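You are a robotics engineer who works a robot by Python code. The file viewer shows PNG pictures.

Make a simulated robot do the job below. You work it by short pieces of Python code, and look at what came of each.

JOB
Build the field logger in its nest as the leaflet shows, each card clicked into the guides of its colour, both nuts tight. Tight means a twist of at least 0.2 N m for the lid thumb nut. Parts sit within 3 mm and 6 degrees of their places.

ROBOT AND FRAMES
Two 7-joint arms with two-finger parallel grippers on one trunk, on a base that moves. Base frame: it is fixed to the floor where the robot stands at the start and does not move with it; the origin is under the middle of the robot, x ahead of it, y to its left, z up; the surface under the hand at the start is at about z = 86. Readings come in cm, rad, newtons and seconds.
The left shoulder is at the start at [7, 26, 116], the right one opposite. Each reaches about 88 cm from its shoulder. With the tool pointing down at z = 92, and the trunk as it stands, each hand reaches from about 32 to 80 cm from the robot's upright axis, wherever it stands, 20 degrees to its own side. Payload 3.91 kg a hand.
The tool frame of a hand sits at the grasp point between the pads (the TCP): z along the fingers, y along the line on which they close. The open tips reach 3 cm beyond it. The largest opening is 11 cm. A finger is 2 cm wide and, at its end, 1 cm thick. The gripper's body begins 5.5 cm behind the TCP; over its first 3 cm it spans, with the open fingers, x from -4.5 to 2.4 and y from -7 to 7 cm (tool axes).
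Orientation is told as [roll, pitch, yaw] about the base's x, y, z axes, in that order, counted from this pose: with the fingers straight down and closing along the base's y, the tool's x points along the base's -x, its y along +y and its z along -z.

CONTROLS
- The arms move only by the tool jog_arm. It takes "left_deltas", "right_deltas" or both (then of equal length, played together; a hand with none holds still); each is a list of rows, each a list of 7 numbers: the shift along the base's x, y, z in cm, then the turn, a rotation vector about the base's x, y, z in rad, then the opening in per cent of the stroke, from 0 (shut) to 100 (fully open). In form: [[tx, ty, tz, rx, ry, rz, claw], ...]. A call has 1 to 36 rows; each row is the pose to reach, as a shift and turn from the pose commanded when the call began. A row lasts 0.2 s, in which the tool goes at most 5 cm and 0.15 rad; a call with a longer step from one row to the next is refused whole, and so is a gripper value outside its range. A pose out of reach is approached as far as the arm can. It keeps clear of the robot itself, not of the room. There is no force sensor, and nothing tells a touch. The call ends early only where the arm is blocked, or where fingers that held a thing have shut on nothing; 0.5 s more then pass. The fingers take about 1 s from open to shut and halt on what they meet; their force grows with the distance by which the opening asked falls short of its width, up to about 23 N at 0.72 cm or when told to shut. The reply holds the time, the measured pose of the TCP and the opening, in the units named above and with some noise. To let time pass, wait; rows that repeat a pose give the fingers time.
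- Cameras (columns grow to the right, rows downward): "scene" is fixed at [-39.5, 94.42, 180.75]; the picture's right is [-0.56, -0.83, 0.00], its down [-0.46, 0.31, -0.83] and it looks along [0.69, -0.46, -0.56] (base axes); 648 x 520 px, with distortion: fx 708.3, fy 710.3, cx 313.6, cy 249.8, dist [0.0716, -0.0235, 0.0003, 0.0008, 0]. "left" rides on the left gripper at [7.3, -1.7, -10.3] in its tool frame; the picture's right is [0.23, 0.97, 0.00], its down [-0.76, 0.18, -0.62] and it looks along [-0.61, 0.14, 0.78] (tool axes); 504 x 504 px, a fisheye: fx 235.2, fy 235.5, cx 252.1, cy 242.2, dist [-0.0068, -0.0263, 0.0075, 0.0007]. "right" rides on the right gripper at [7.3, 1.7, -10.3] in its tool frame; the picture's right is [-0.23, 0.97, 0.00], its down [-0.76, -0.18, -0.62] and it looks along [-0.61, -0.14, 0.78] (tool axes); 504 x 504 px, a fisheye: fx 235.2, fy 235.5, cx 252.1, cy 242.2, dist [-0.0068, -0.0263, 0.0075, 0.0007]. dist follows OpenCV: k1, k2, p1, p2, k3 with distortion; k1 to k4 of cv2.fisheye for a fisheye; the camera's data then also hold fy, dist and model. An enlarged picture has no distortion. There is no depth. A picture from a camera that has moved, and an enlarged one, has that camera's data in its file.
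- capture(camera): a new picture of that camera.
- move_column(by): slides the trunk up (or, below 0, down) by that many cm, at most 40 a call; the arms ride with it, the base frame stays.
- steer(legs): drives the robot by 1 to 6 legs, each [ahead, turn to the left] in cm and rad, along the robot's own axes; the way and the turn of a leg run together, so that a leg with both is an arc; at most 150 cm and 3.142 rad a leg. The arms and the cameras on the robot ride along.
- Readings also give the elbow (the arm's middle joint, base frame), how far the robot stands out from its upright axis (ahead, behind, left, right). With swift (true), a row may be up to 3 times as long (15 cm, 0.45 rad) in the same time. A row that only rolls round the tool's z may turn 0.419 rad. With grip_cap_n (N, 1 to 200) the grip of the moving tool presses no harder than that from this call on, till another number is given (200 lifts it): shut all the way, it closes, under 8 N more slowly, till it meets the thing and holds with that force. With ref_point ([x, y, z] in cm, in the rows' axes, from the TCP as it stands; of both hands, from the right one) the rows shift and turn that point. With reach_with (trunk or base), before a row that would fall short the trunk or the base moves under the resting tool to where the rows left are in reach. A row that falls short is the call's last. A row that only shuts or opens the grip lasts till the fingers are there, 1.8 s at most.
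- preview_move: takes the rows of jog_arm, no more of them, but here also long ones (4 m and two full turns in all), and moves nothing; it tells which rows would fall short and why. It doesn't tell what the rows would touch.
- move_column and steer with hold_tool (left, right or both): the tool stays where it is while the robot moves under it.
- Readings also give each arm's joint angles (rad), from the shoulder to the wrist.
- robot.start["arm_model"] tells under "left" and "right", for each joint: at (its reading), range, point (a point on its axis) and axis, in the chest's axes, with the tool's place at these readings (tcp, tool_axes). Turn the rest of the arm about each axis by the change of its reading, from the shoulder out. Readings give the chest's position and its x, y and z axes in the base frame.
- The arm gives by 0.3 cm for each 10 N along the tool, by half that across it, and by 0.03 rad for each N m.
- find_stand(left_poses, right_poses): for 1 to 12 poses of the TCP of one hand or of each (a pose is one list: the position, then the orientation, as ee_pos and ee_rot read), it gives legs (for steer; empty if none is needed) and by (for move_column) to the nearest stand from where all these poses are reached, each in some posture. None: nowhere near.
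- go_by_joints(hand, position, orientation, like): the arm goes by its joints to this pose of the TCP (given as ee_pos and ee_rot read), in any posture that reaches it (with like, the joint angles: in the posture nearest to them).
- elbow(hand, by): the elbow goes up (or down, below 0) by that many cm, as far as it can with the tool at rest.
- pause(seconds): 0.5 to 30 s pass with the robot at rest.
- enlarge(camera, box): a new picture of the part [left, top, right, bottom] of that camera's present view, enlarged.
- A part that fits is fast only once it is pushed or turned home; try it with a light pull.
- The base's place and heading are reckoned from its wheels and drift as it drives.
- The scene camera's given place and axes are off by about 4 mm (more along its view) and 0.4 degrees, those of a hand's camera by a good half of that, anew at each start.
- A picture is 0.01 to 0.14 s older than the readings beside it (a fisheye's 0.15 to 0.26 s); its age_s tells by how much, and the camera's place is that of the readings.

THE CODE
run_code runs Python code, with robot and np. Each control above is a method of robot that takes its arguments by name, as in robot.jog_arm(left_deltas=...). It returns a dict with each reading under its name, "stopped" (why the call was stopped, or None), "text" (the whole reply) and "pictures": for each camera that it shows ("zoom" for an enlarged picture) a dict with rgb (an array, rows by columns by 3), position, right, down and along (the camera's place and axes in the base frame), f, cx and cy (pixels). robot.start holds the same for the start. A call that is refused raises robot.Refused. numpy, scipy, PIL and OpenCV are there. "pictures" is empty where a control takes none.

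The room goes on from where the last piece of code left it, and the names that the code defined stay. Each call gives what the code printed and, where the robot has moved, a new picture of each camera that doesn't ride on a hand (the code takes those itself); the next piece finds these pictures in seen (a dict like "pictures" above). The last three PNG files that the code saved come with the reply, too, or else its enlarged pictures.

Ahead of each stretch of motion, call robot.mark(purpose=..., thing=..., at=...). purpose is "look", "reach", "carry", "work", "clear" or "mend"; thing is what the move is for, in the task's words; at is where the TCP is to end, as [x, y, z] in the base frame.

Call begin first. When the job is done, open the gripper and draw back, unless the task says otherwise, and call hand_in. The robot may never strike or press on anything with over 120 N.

Request:
begin()

```text
The code runs in /workdir/runs/start0.
clock: 0.0
left_ee_pos: [42.7, 45.4, 115.52]
left_ee_rot: [0.0, 0.001, 0.0]
left_opening: 11.0
left_joint angles: [-0.269, 2.433, 0.353, 1.864, -1.227, 0.763, 2.283]
left_elbow: [17.42, 49.65, 143.45]
right_ee_pos: [45.63, 3.48, 115.13]
right_ee_rot: [0.0, -0.001, 0.0]
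right_opening: 11.03
right_joint angles: [2.445, -0.108, -1.969, 1.545, -1.07, 0.88, -3.009]
right_elbow: [31.9, -19.13, 143.97]
trunk travel left (down, up): [-67.0, 27.0]
robot x, y, heading: [-0.33, -0.05, 0.002]
stands out: [50.3, 28.4, 58.0, 32.3]
chest position: [0.07, 0.04, 116.08]
chest axes: [[1.0, 0.0, -0.0001], [0.0, 1.0, -0.0002], [0.0001, 0.0002, 1.0]]
at 0 s; pictures: scene
```

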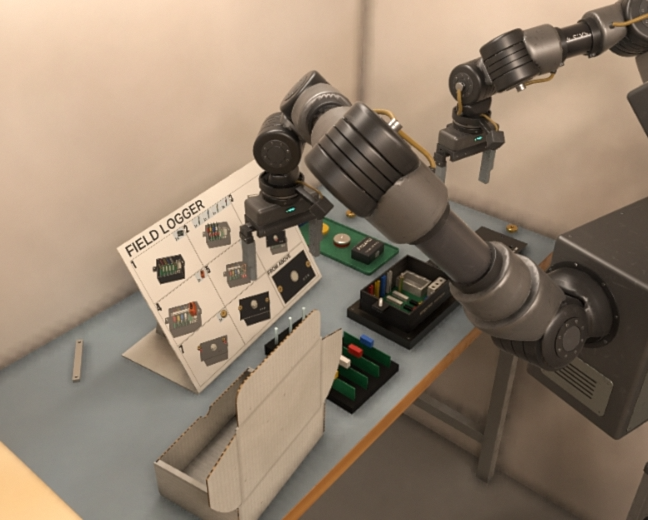

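```python
from PIL import Image
import cv2, json
print(robot.start.keys())
print(robot.start['text'])
print(robot.start['arm_model'])
def save(p,name,scale=1):
    im=Image.fromarray(p['rgb'] if isinstance(p,dict) else p)
    if scale!=1: im=im.resize((int(im.width*scale),int(im.height*scale)),Image.LANCZOS)
    im.save(name)
L=robot.capture(camera='left');R=robot.capture(camera='right')
print(L['text'])
l0=L['pictures']['left'];r0=R['pictures']['right']
print({k:v for k,v in l0.items() if k!='rgb'})
save(l0,'l.png',2);save(r0,'r.png',2)
z=robot.enlarge(camera='scene',box=[110,150,330,400])
print({k:v for k,v in z['pictures']['zoom'].items() if k!='rgb'})
save(z['pictures']['zoom'],'z.png')
```

```text
dict_keys(['stopped', 'text', 'clock', 'left_ee_pos', 'left_ee_rot', 'left_opening', 'left_joint angles', 'left_elbow', 'right_ee_pos', 'right_ee_rot', 'right_opening', 'right_joint angles', 'right_elbow', 'trunk travel left (down, up)', 'robot x, y, heading', 'stands out', 'chest position', 'chest axes', 'pictures', 'arm_model'])
clock: 0.0
left_ee_pos: [42.7, 45.4, 115.52]
left_ee_rot: [0.0, 0.001, 0.0]
left_opening: 11.0
left_joint angles: [-0.269, 2.433, 0.353, 1.864, -1.227, 0.763, 2.283]
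left_elbow: [17.42, 49.65, 143.45]
right_ee_pos: [45.63, 3.48, 115.13]
right_ee_rot: [0.0, -0.001, 0.0]
right_opening: 11.03
right_joint angles: [2.445, -0.108, -1.969, 1.545, -1.07, 0.88, -3.009]
right_elbow: [31.9, -19.13, 143.97]
trunk travel left (down, up): [-67.0, 27.0]
robot x, y, heading: [-0.33, -0.05, 0.002]
stands out: [50.3, 28.4, 58.0, 32.3]
chest position: [0.07, 0.04, 116.08]
chest axes: [[1.0, 0.0, -0.0001], [0.0, 1.0, -0.0002], [0.0001, 0.0002, 1.0]]
{'left': {'at': [-0.26948, 2.43386, 0.35203, 1.86331, -1.22679, 0.76341, 2.28272], 'range': [[-1.15192, 2.96706], [-0.40143, 2.56563], [-2.56563, 2.56563], [0.03491, 2.51327], [-1.46608, 1.46608], [-2.00713, 2.00713], [-3.00197, 3.00197]], 'point': [[6.98, 18.75, 0.01], [6.98, 25.99, 0.01], [9.28, 33.37, 8.33], [17.63, 49.77, 27.63], [39.17, 41.3, 24.12], [42.67, 45.36, 18.52], [42.67, 45.36, 13.02]], 'axis': [[0.0, -1.0, -0.0002], [0.9639, 0.0001, -0.2662], [-0.2022, -0.65, -0.7325], [0.17, 0.7133, -0.6799], [-0.4718, -0.5468, -0.6916], [-0.7571, 0.6533, 0.0], [-0.0003, -0.0003, 1.0]], 'slides': [False, False, False, False, False, False, False], 'tcp': [42.68, 45.36, -0.48], 'tool_axes': [[-1.0, -0.0001, -0.0003], [-0.0001, 1.0, 0.0003], [0.0003, 0.0003, -1.0]]}, 'right': {'at': [2.44433, -0.10873, -1.96943, 1.54497, -1.07006, 0.87912, -3.00807], 'range': [[-1.15192, 2.96706], [-0.40143, 2.56563], [-2.56563, 2.56563], [0.03491, 2.51327], [-1.46608, 1.46608], [-2.00713, 2.00713], [-3.00197, 3.00197]], 'point': [[6.98, -18.8, 0.0], [6.98, -26.04, 0.0], [14.23, -24.81, 8.66], [31.86, -19.1, 27.84], [39.61, 2.49, 23.13], [45.53, 3.28, 18.18], [45.53, 3.29, 12.68]], 'axis': [[0.0, -1.0, -0.0002], [0.7667, 0.0001, -0.642], [0.6382, 0.1084, 0.7622], [-0.7337, 0.3857, 0.5594], [0.6319, 0.0847, 0.7704], [-0.1331, 0.9911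, 0.0002], [0.0002, 0.0003, -1.0]], 'slides': [False, False, False, False, False, False, False], 'tcp': [45.53, 3.29, -0.82], 'tool_axes': [[-1.0, 0.0, -0.0002], [0.0, 1.0, 0.0003], [0.0002, 0.0003, -1.0]]}}
taken
{'position': array([ 35.48,  43.63, 125.84]), 'right': array([-0.2258,  0.9741, -0.002 ]), 'down': array([0.7618, 0.1778, 0.6228]), 'along': array([ 0.6072,  0.1392, -0.7823]), 'f': 235.2, 'cx': 252.1, 'cy': 242.2, 'fy': 235.5, 'dist': array([-0.0068, -0.0263,  0.0075,  0.0007]), 'model': 'fisheye', 'age_s': 0.179}
{'position': array([-39.5 ,  94.42, 180.75]), 'right': array([-0.5585, -0.8295,  0.    ]), 'down': array([-0.464 ,  0.3124, -0.8289]), 'along': array([ 0.6876, -0.4629, -0.5594]), 'f': 1480.3, 'cx': 518.5, 'cy': 207.6, 'age_s': 0.111}
at 0 s; pictures: l.png, r.png, z.png
```

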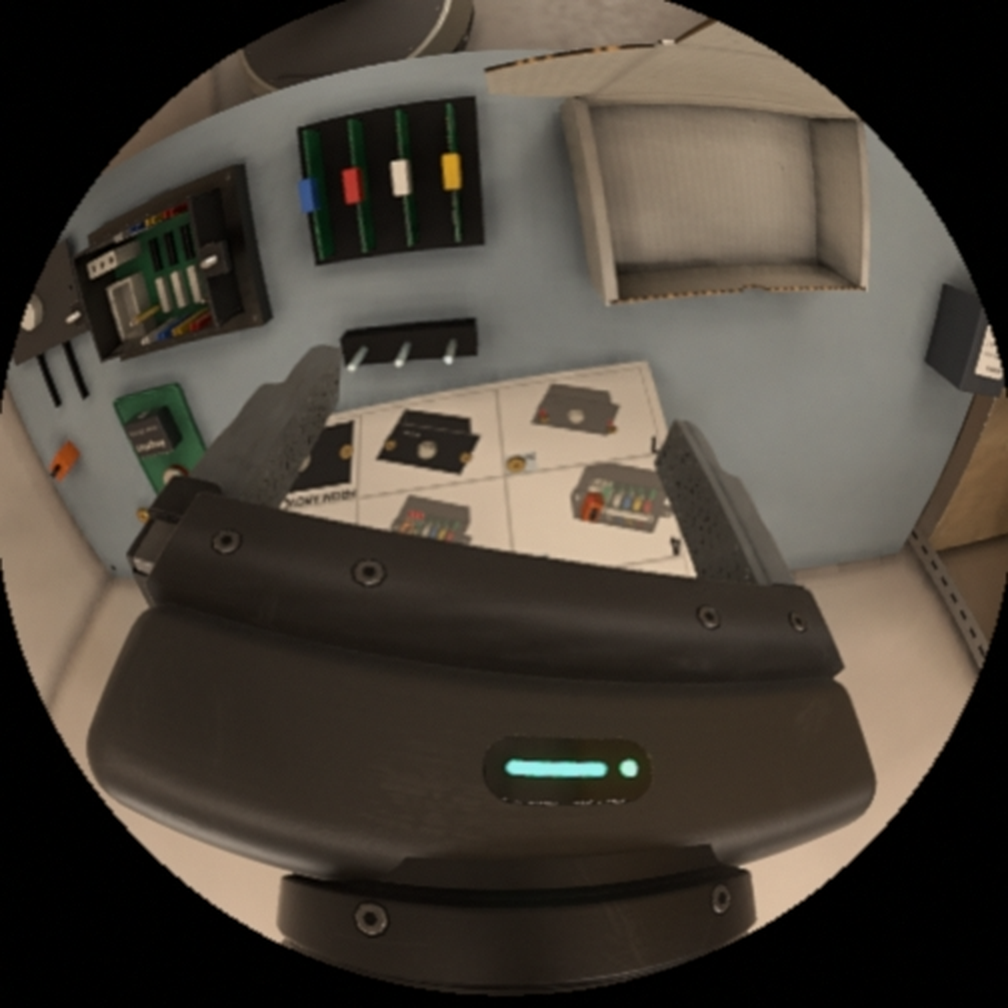

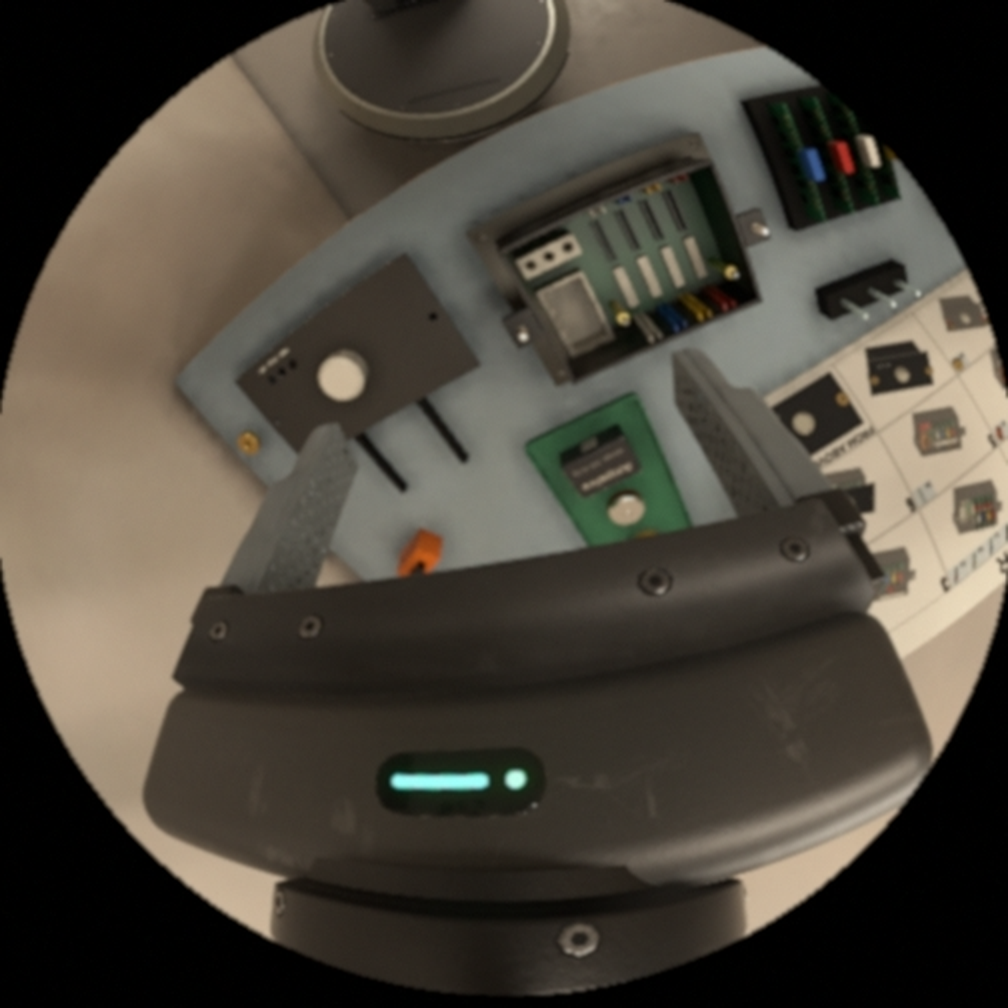

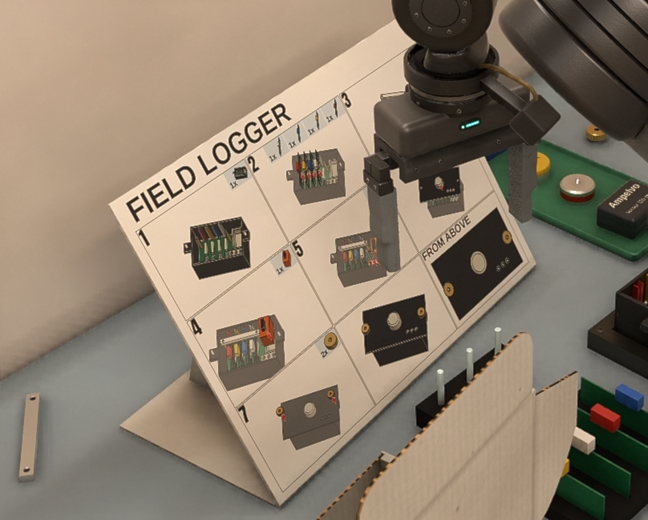

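```python
def zoom(cam,box,name=None,scale=1):
    z=robot.enlarge(camera=cam,box=box)['pictures']['zoom']
    if name: save(z,name,scale)
    return z
zoom('scene',[120,215,220,300],'a.png',1.6)
zoom('scene',[170,180,270,265],'b.png',1.6)
zoom('scene',[145,265,245,350],'c.png',1.6)
```

```text
at 0 s; pictures: a.png, b.png, c.png
```

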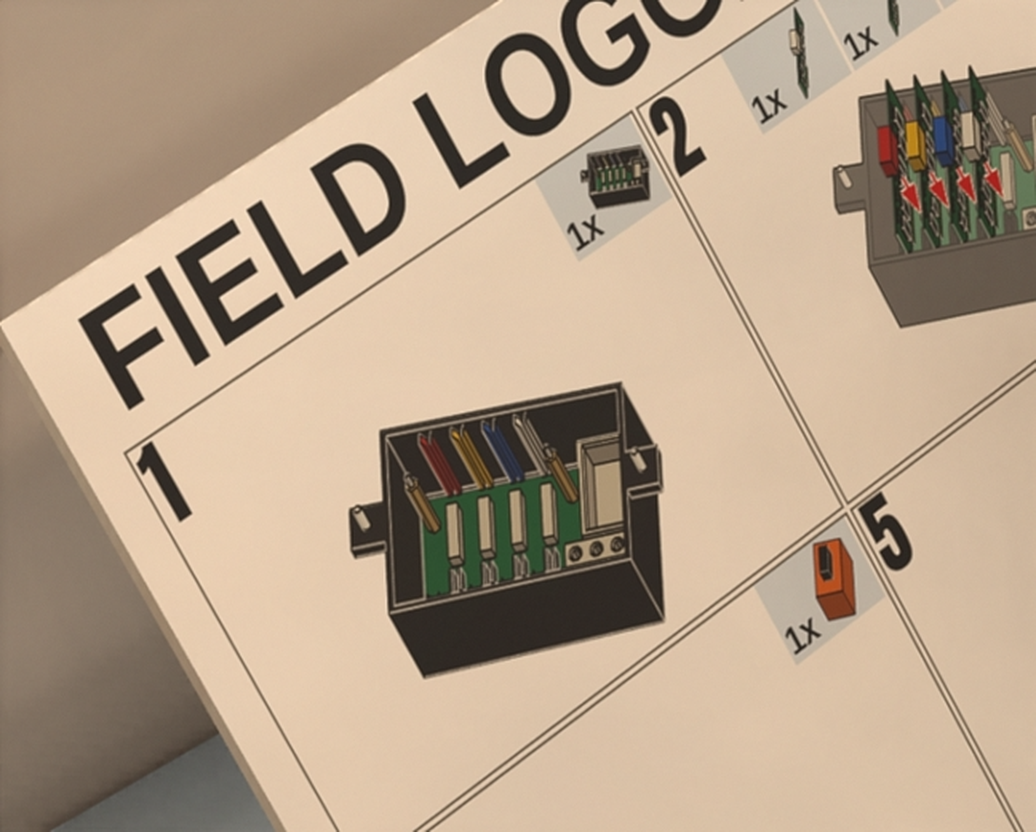

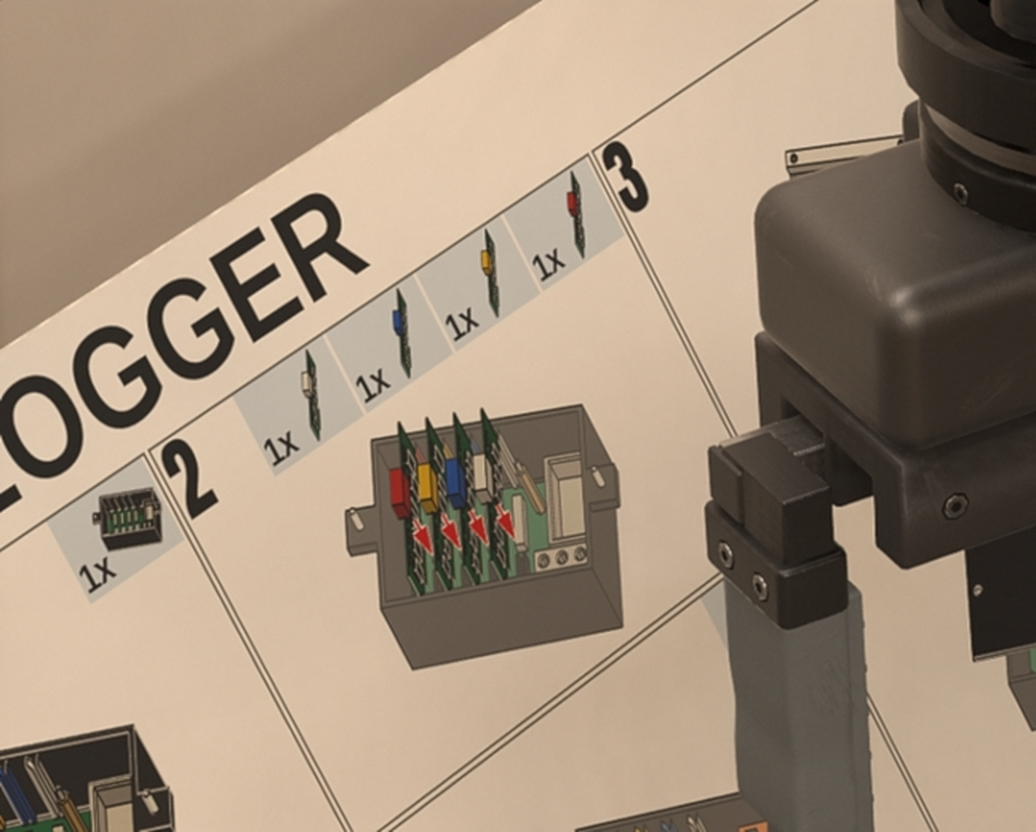

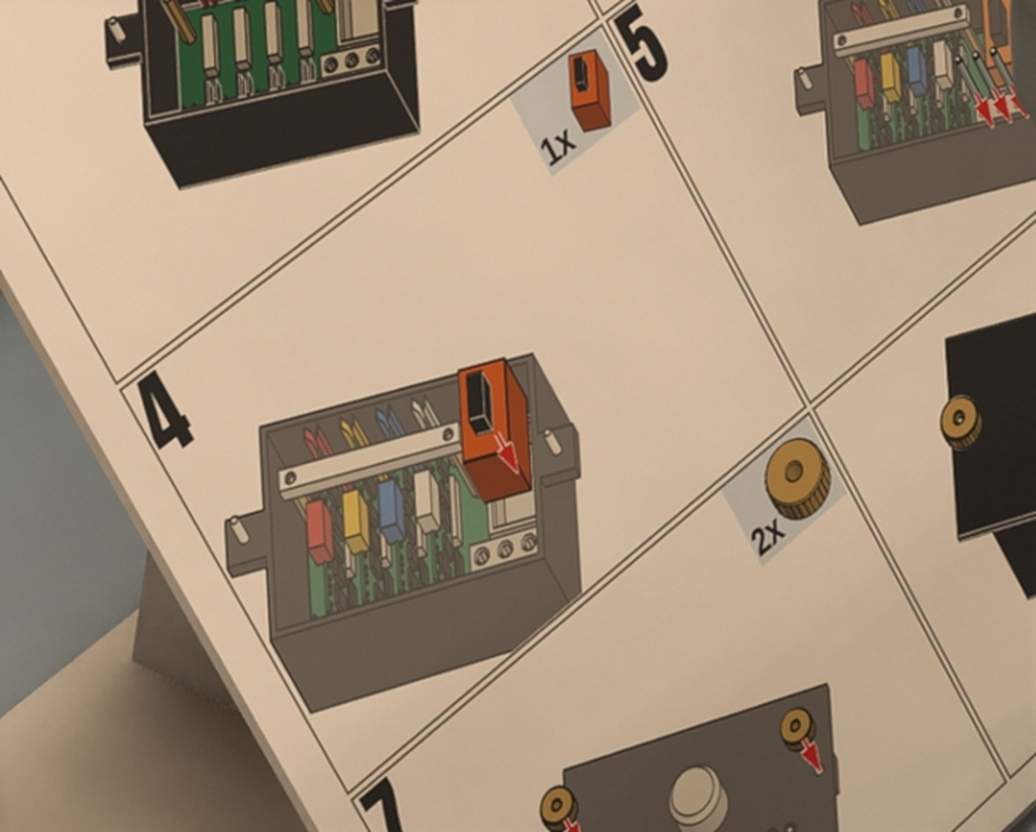

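```python
zoom('scene',[205,225,305,305],'a.png',1.6)
zoom('scene',[180,295,280,375],'b.png',1.6)
zoom('scene',[235,240,335,320],'c.png',1.6)
```

```text
at 0 s; pictures: a.png, b.png, c.png
```

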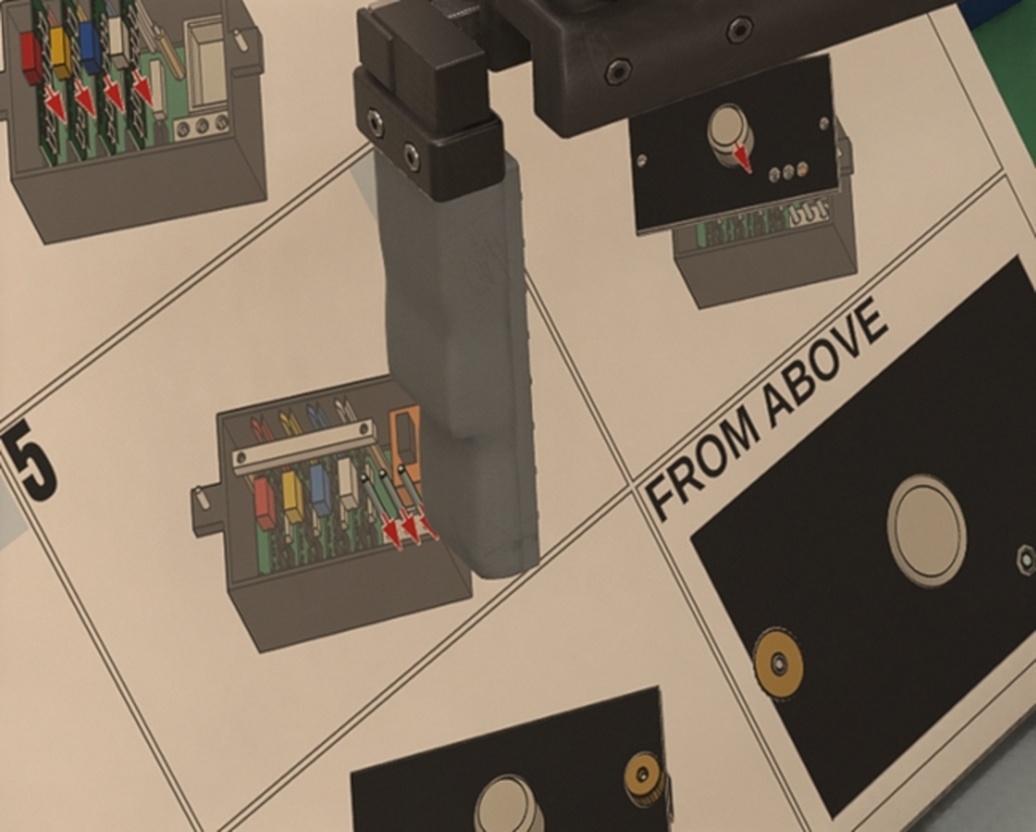

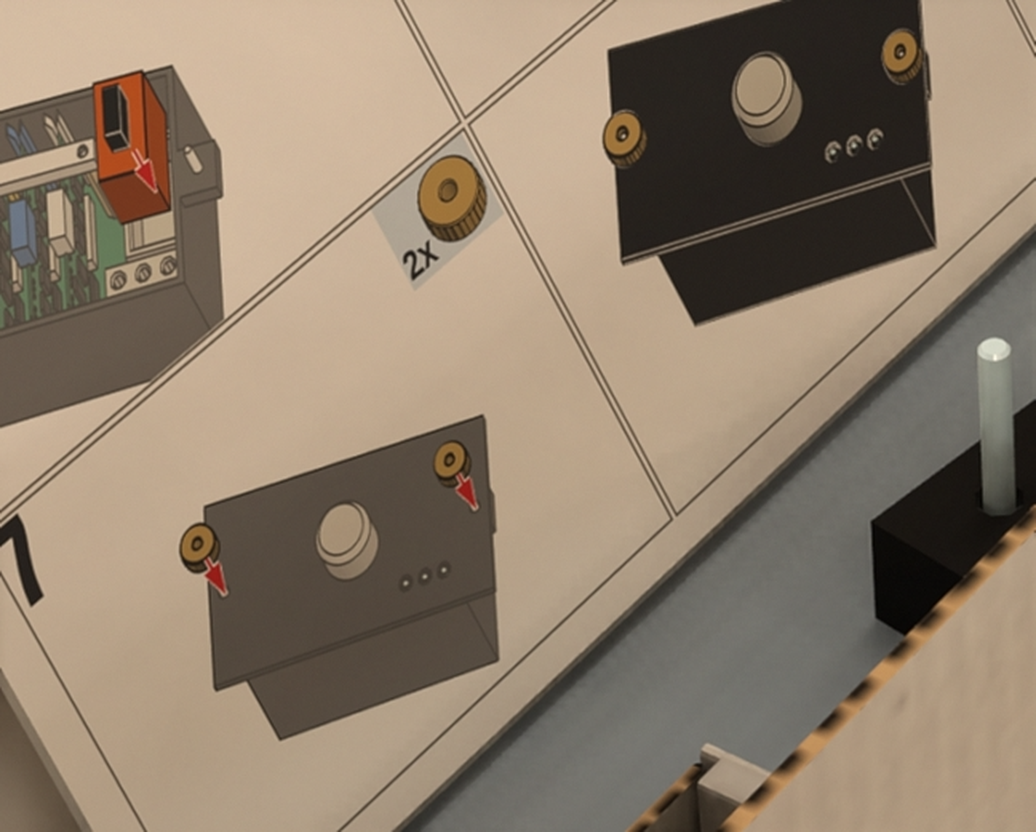

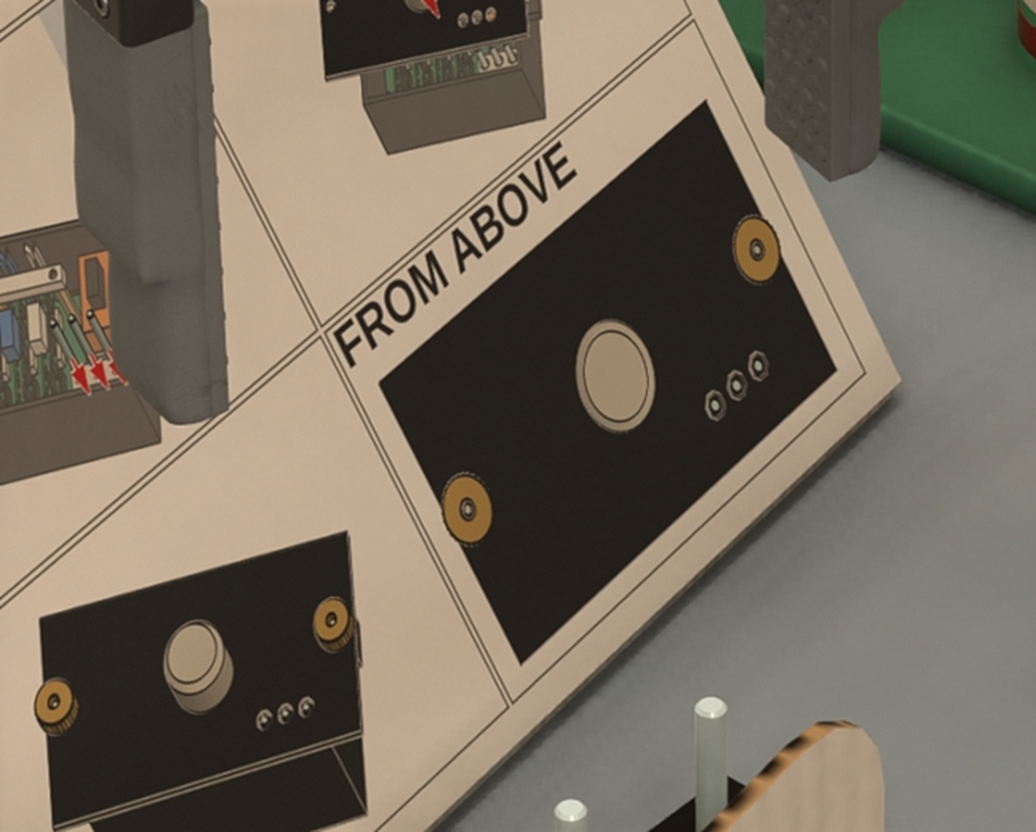

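```python
zoom('scene',[345,245,465,350],'a.png',1.6)
zoom('scene',[305,320,413,415],'b.png',1.6)
zoom('scene',[450,190,558,280],'c.png',1.6)
```

```text
at 0 s; pictures: a.png, b.png, c.png
```

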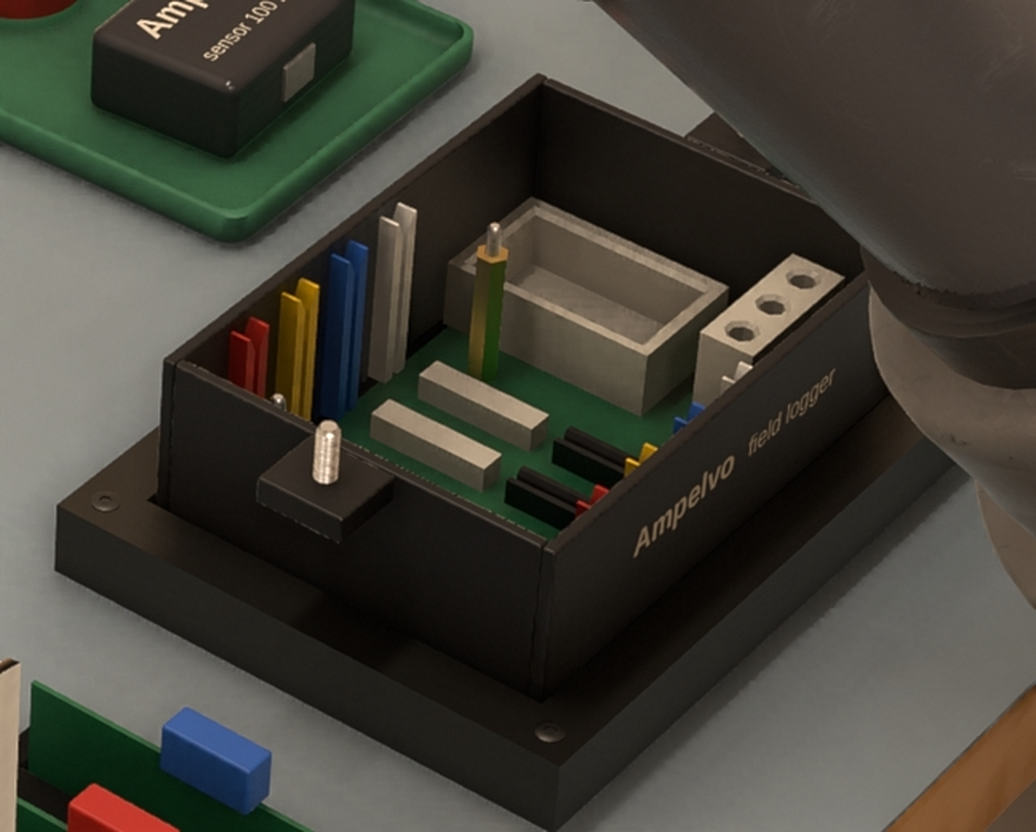

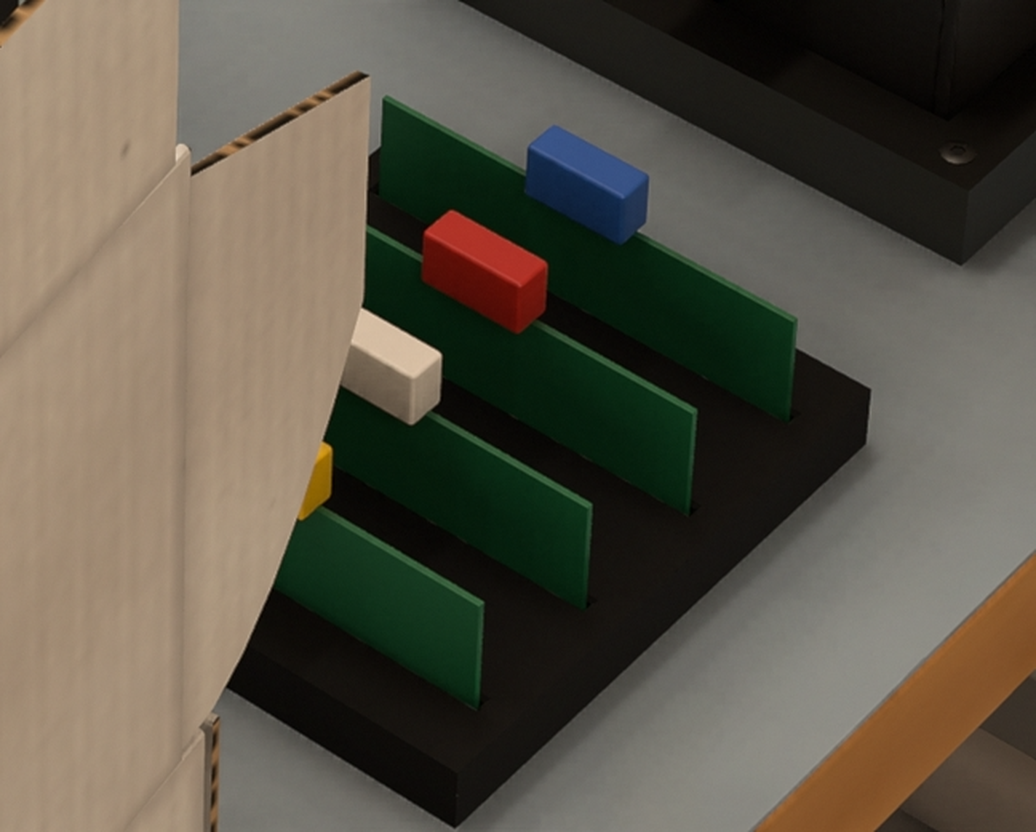

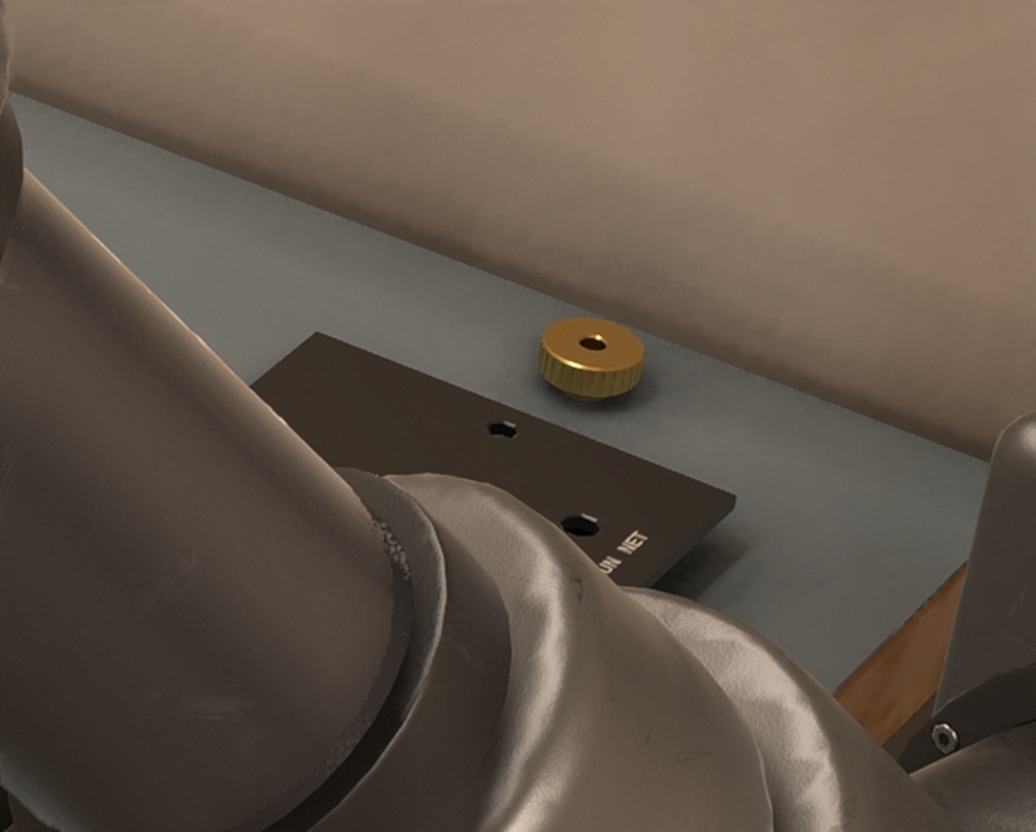

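```python
zr_box=zoom('right',[230,55,395,200],'a.png',2)
zr_lid=zoom('right',[100,120,260,300],'b.png',2)
zr_c=zoom('right',[360,30,480,170],'c.png',2)
print({k:v for k,v in zr_box.items() if k!='rgb'},zr_box['rgb'].shape)
```

```text
{'position': array([ 38.36,   5.13, 125.48]), 'right': array([ 2.274e-01,  9.739e-01, -2.000e-04]), 'down': array([ 0.7624, -0.1779,  0.6223]), 'along': array([ 0.6059, -0.1416, -0.7828]), 'f': 444.1, 'cx': 55.8, 'cy': 584.6, 'age_s': 0.21} (504, 504, 3)
at 0 s; pictures: a.png, b.png, c.png
```

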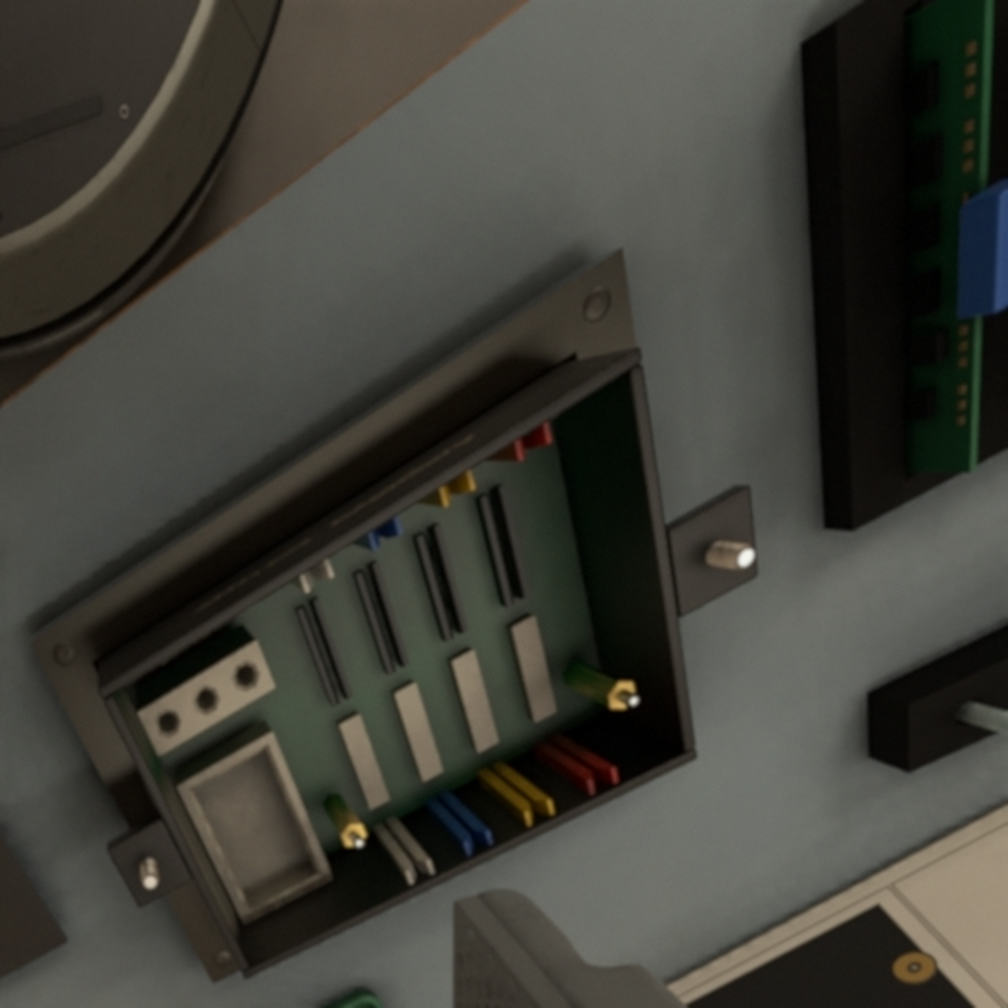

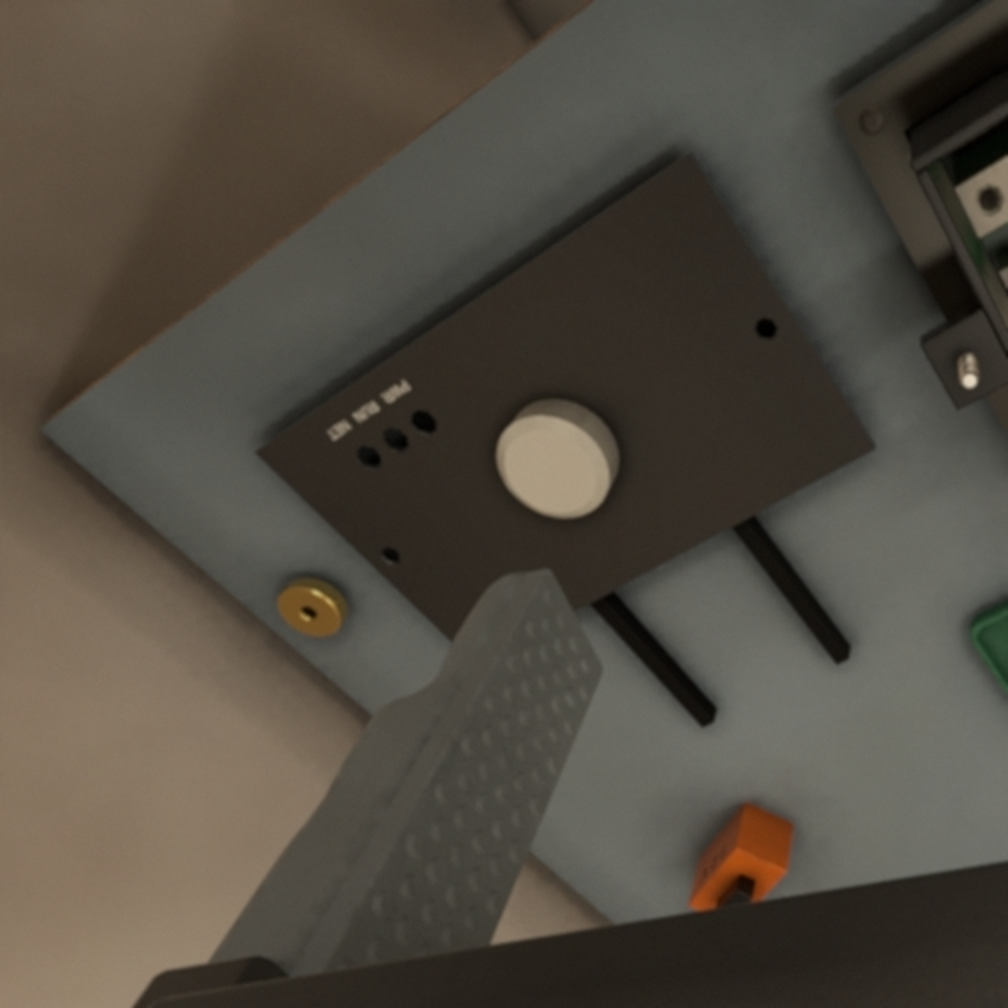

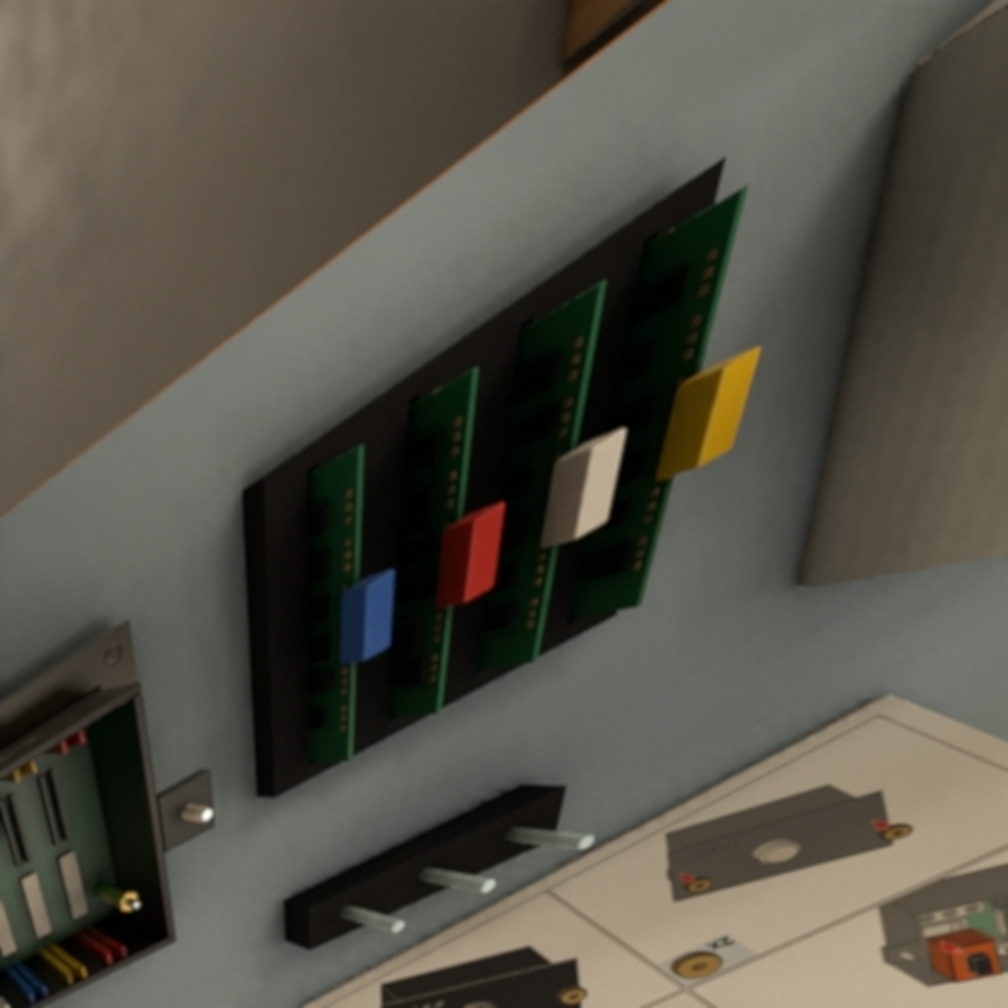

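```python
from scipy.spatial.transform import Rotation as Rot
def camR(p): 
    M=np.array([p['right'],p['down'],p['along']]).T
    u,s,vt=np.linalg.svd(M); return u@vt
def ray(p,u,v):
    f=p['f'];fy=p.get('fy',f)
    K=np.array([[f,0,p['cx']],[0,fy,p['cy']],[0,0,1.]])
    pt=np.array([[[u,v]]],float)
    if 'dist' in p:
        if p.get('model')=='fisheye': n=cv2.fisheye.undistortPoints(pt,K,np.array(p['dist'],float))[0,0]
        else: n=cv2.undistortPoints(pt,K,np.array(p['dist'],float))[0,0]
    else: n=np.array([(u-p['cx'])/f,(v-p['cy'])/fy])
    d=camR(p)@np.array([n[0],n[1],1.]); return np.array(p['position'],float),d/np.linalg.norm(d)
def hit(p,u,v,z,s=1):
    if s!=1: u=(u+.5)/s-.5; v=(v+.5)/s-.5
    o,d=ray(p,u,v); return o+d*(z-o[2])/d[2]
def proj(p,X):
    X=np.atleast_2d(np.array(X,float)); c=(X-p['position'])@camR(p)
    f=p['f'];fy=p.get('fy',f)
    K=np.array([[f,0,p['cx']],[0,fy,p['cy']],[0,0,1.]])
    if 'dist' in p:
        if p.get('model')=='fisheye':
            r=np.hypot(c[:,0],c[:,1]); th=np.arctan2(r,c[:,2]); k=p['dist']
            td=th*(1+k[0]*th**2+k[1]*th**4+k[2]*th**6+k[3]*th**8)
            s=td/np.maximum(r,1e-9)
            return np.stack([f*c[:,0]*s+p['cx'],fy*c[:,1]*s+p['cy']],1)
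        return cv2.projectPoints(c[:,None,:],np.zeros(3),np.zeros(3),K,np.array(p['dist'],float))[0][:,0]
    return np.stack([f*c[:,0]/c[:,2]+p['cx'],fy*c[:,1]/c[:,2]+p['cy']],1)
def tri(*obs):
    A=np.zeros((3,3));b=np.zeros(3);rs=[]
    for ob in obs:
        p,u,v=ob[:3]; s=ob[3] if len(ob)>3 else 1
        if s!=1: u=(u+.5)/s-.5; v=(v+.5)/s-.5
        o,d=ray(p,u,v);M=np.eye(3)-np.outer(d,d);A+=M;b+=M@o;rs.append((o,M))
    X=np.linalg.solve(A,b)
    return X,[round(float(np.linalg.norm(M@(X-o))),3) for o,M in rs]
np.set_printoptions(precision=3,suppress=True,linewidth=150)
s0=robot.start['pictures']['scene']
for n,uv in dict(bar=(78,360),nut1=(512,228),nut2=(350,213),box=(405,290),rack=(360,380)).items(): print(n,hit(s0,*uv,86.5))
zs_bar=zoom('scene',[25,315,133,405],'a.png',1.6)
zs_n2=zoom('scene',[300,185,420,285],'b.png',1.6)
zl=zoom('left',[0,110,130,290],'c.png',2)
```

```text
bar [70.341 75.039 86.5  ]
nut1 [ 56.903 -29.711  86.5  ]
nut2 [85.131 -0.788 86.5  ]
box [52.141  8.58  86.5  ]
rack [35.584 33.434 86.5  ]
at 0 s; pictures: a.png, b.png, c.png
```

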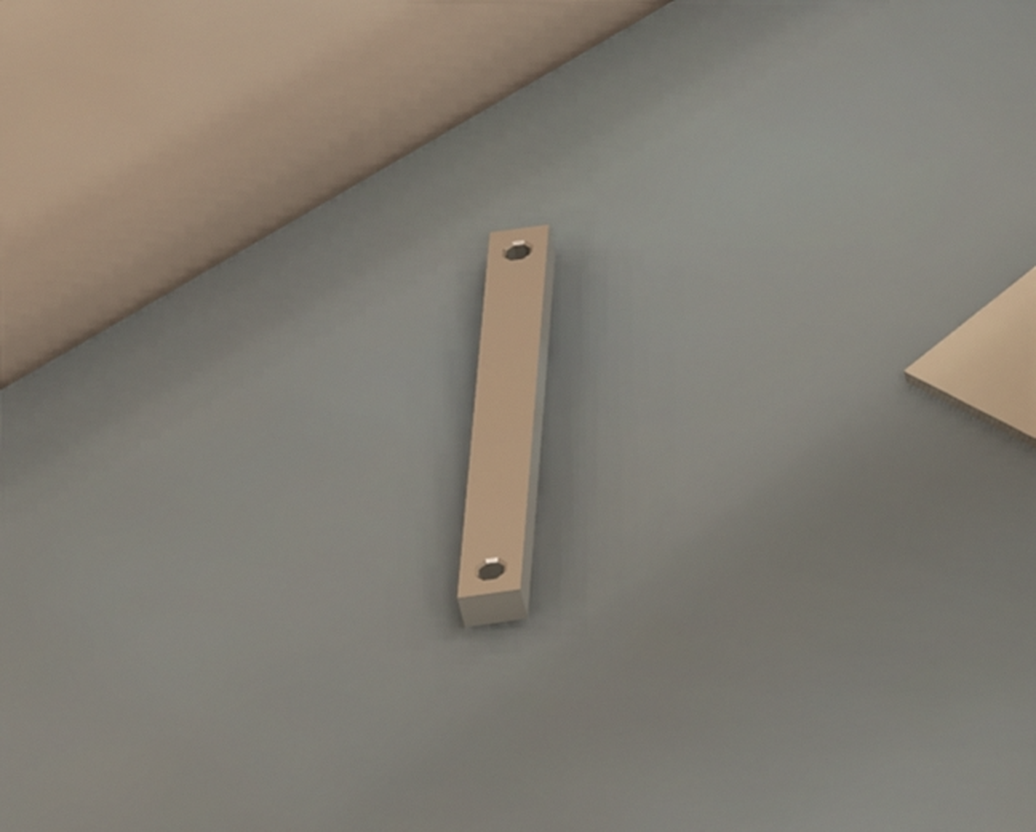

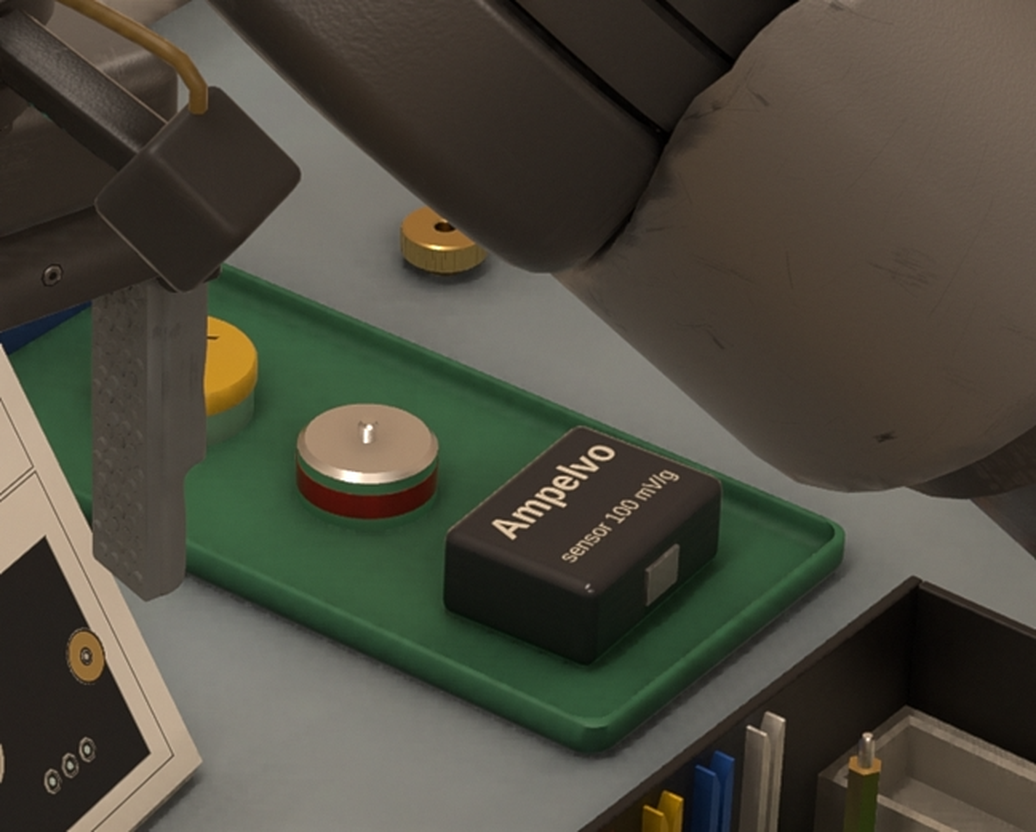

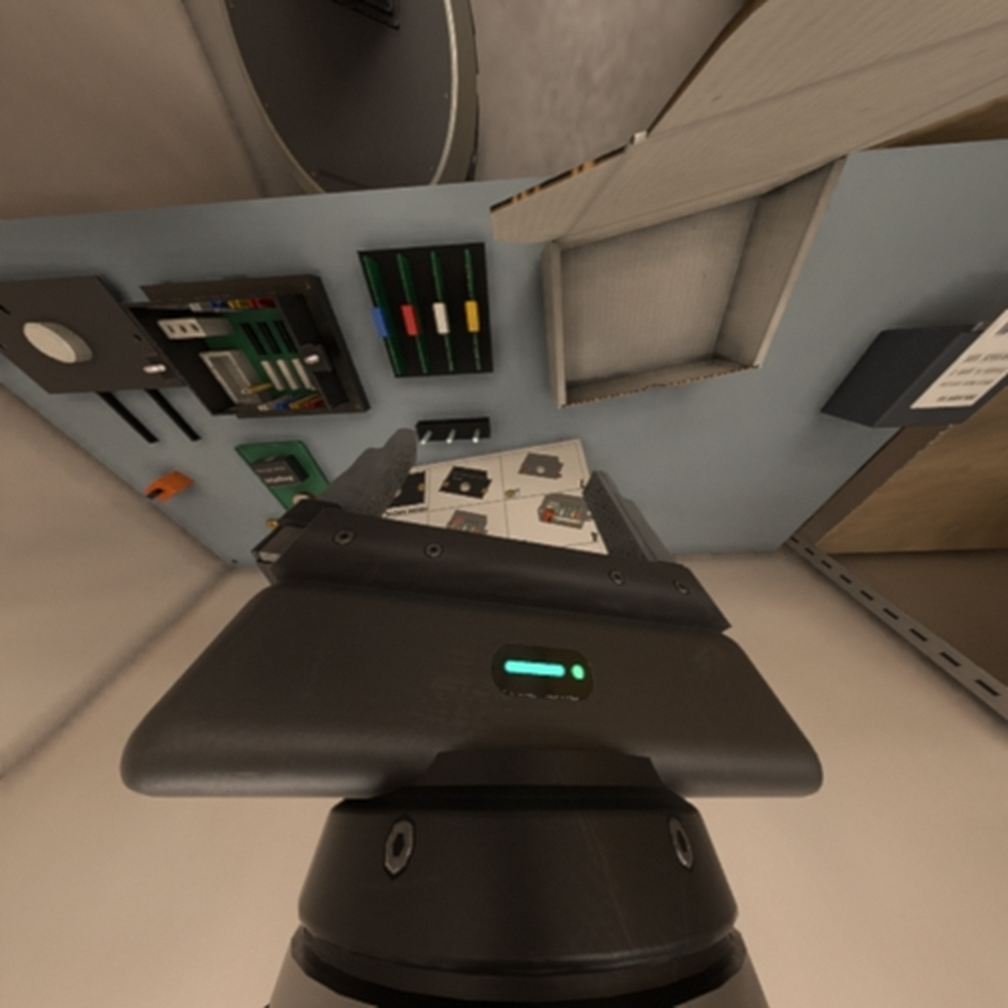

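```python
def ortho(p,x0,x1,y0,y1,z,ppc=20,grid=5,name=None,gain=1.0):
    # picture up = +x, picture left = +y
    H=int(round((x1-x0)*ppc));W=int(round((y1-y0)*ppc))
    xs=x1-(np.arange(H)+.5)/ppc; ys=y1-(np.arange(W)+.5)/ppc
    X,Y=np.meshgrid(xs,ys,indexing='ij')
    P=np.stack([X.ravel(),Y.ravel(),np.full(X.size,z)],1)
    uv=proj(p,P).astype(np.float32)
    im=cv2.remap(p['rgb'],uv[:,0].reshape(H,W),uv[:,1].reshape(H,W),cv2.INTER_CUBIC)
    if gain!=1: im=(255*(im/255.)**(1/gain)).astype(np.uint8)
    im=np.ascontiguousarray(im)
    if grid:
        ov=im.copy()
        for x in np.arange(np.ceil(x0/grid)*grid,x1,grid):
            r=int(round((x1-x)*ppc-.5)); cv2.line(ov,(0,r),(W,r),(0,255,255),1)
        for y in np.arange(np.ceil(y0/grid)*grid,y1,grid):
            c=int(round((y1-y)*ppc-.5)); cv2.line(ov,(c,0),(c,H),(0,255,255),1)
        im=cv2.addWeighted(im,.7,ov,.3,0)
        for x in np.arange(np.ceil(x0/grid)*grid,x1,grid):
            cv2.putText(im,'%g'%x,(2,int((x1-x)*ppc)-2),0,.4,(255,255,0),1)
        for y in np.arange(np.ceil(y0/grid)*grid,y1,grid):
            cv2.putText(im,'%g'%y,(int((y1-y)*ppc)+2,12),0,.4,(255,255,0),1)
    if name: Image.fromarray(im).save(name)
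    return im
ortho(s0,15,110,-45,105,86,8,10,'a.png');ortho(r0,15,110,-45,105,86,8,10,'b.png');ortho(l0,15,110,-45,105,86,8,10,'c.png');
```

```text
at 0 s; pictures: a.png, b.png, c.png
```

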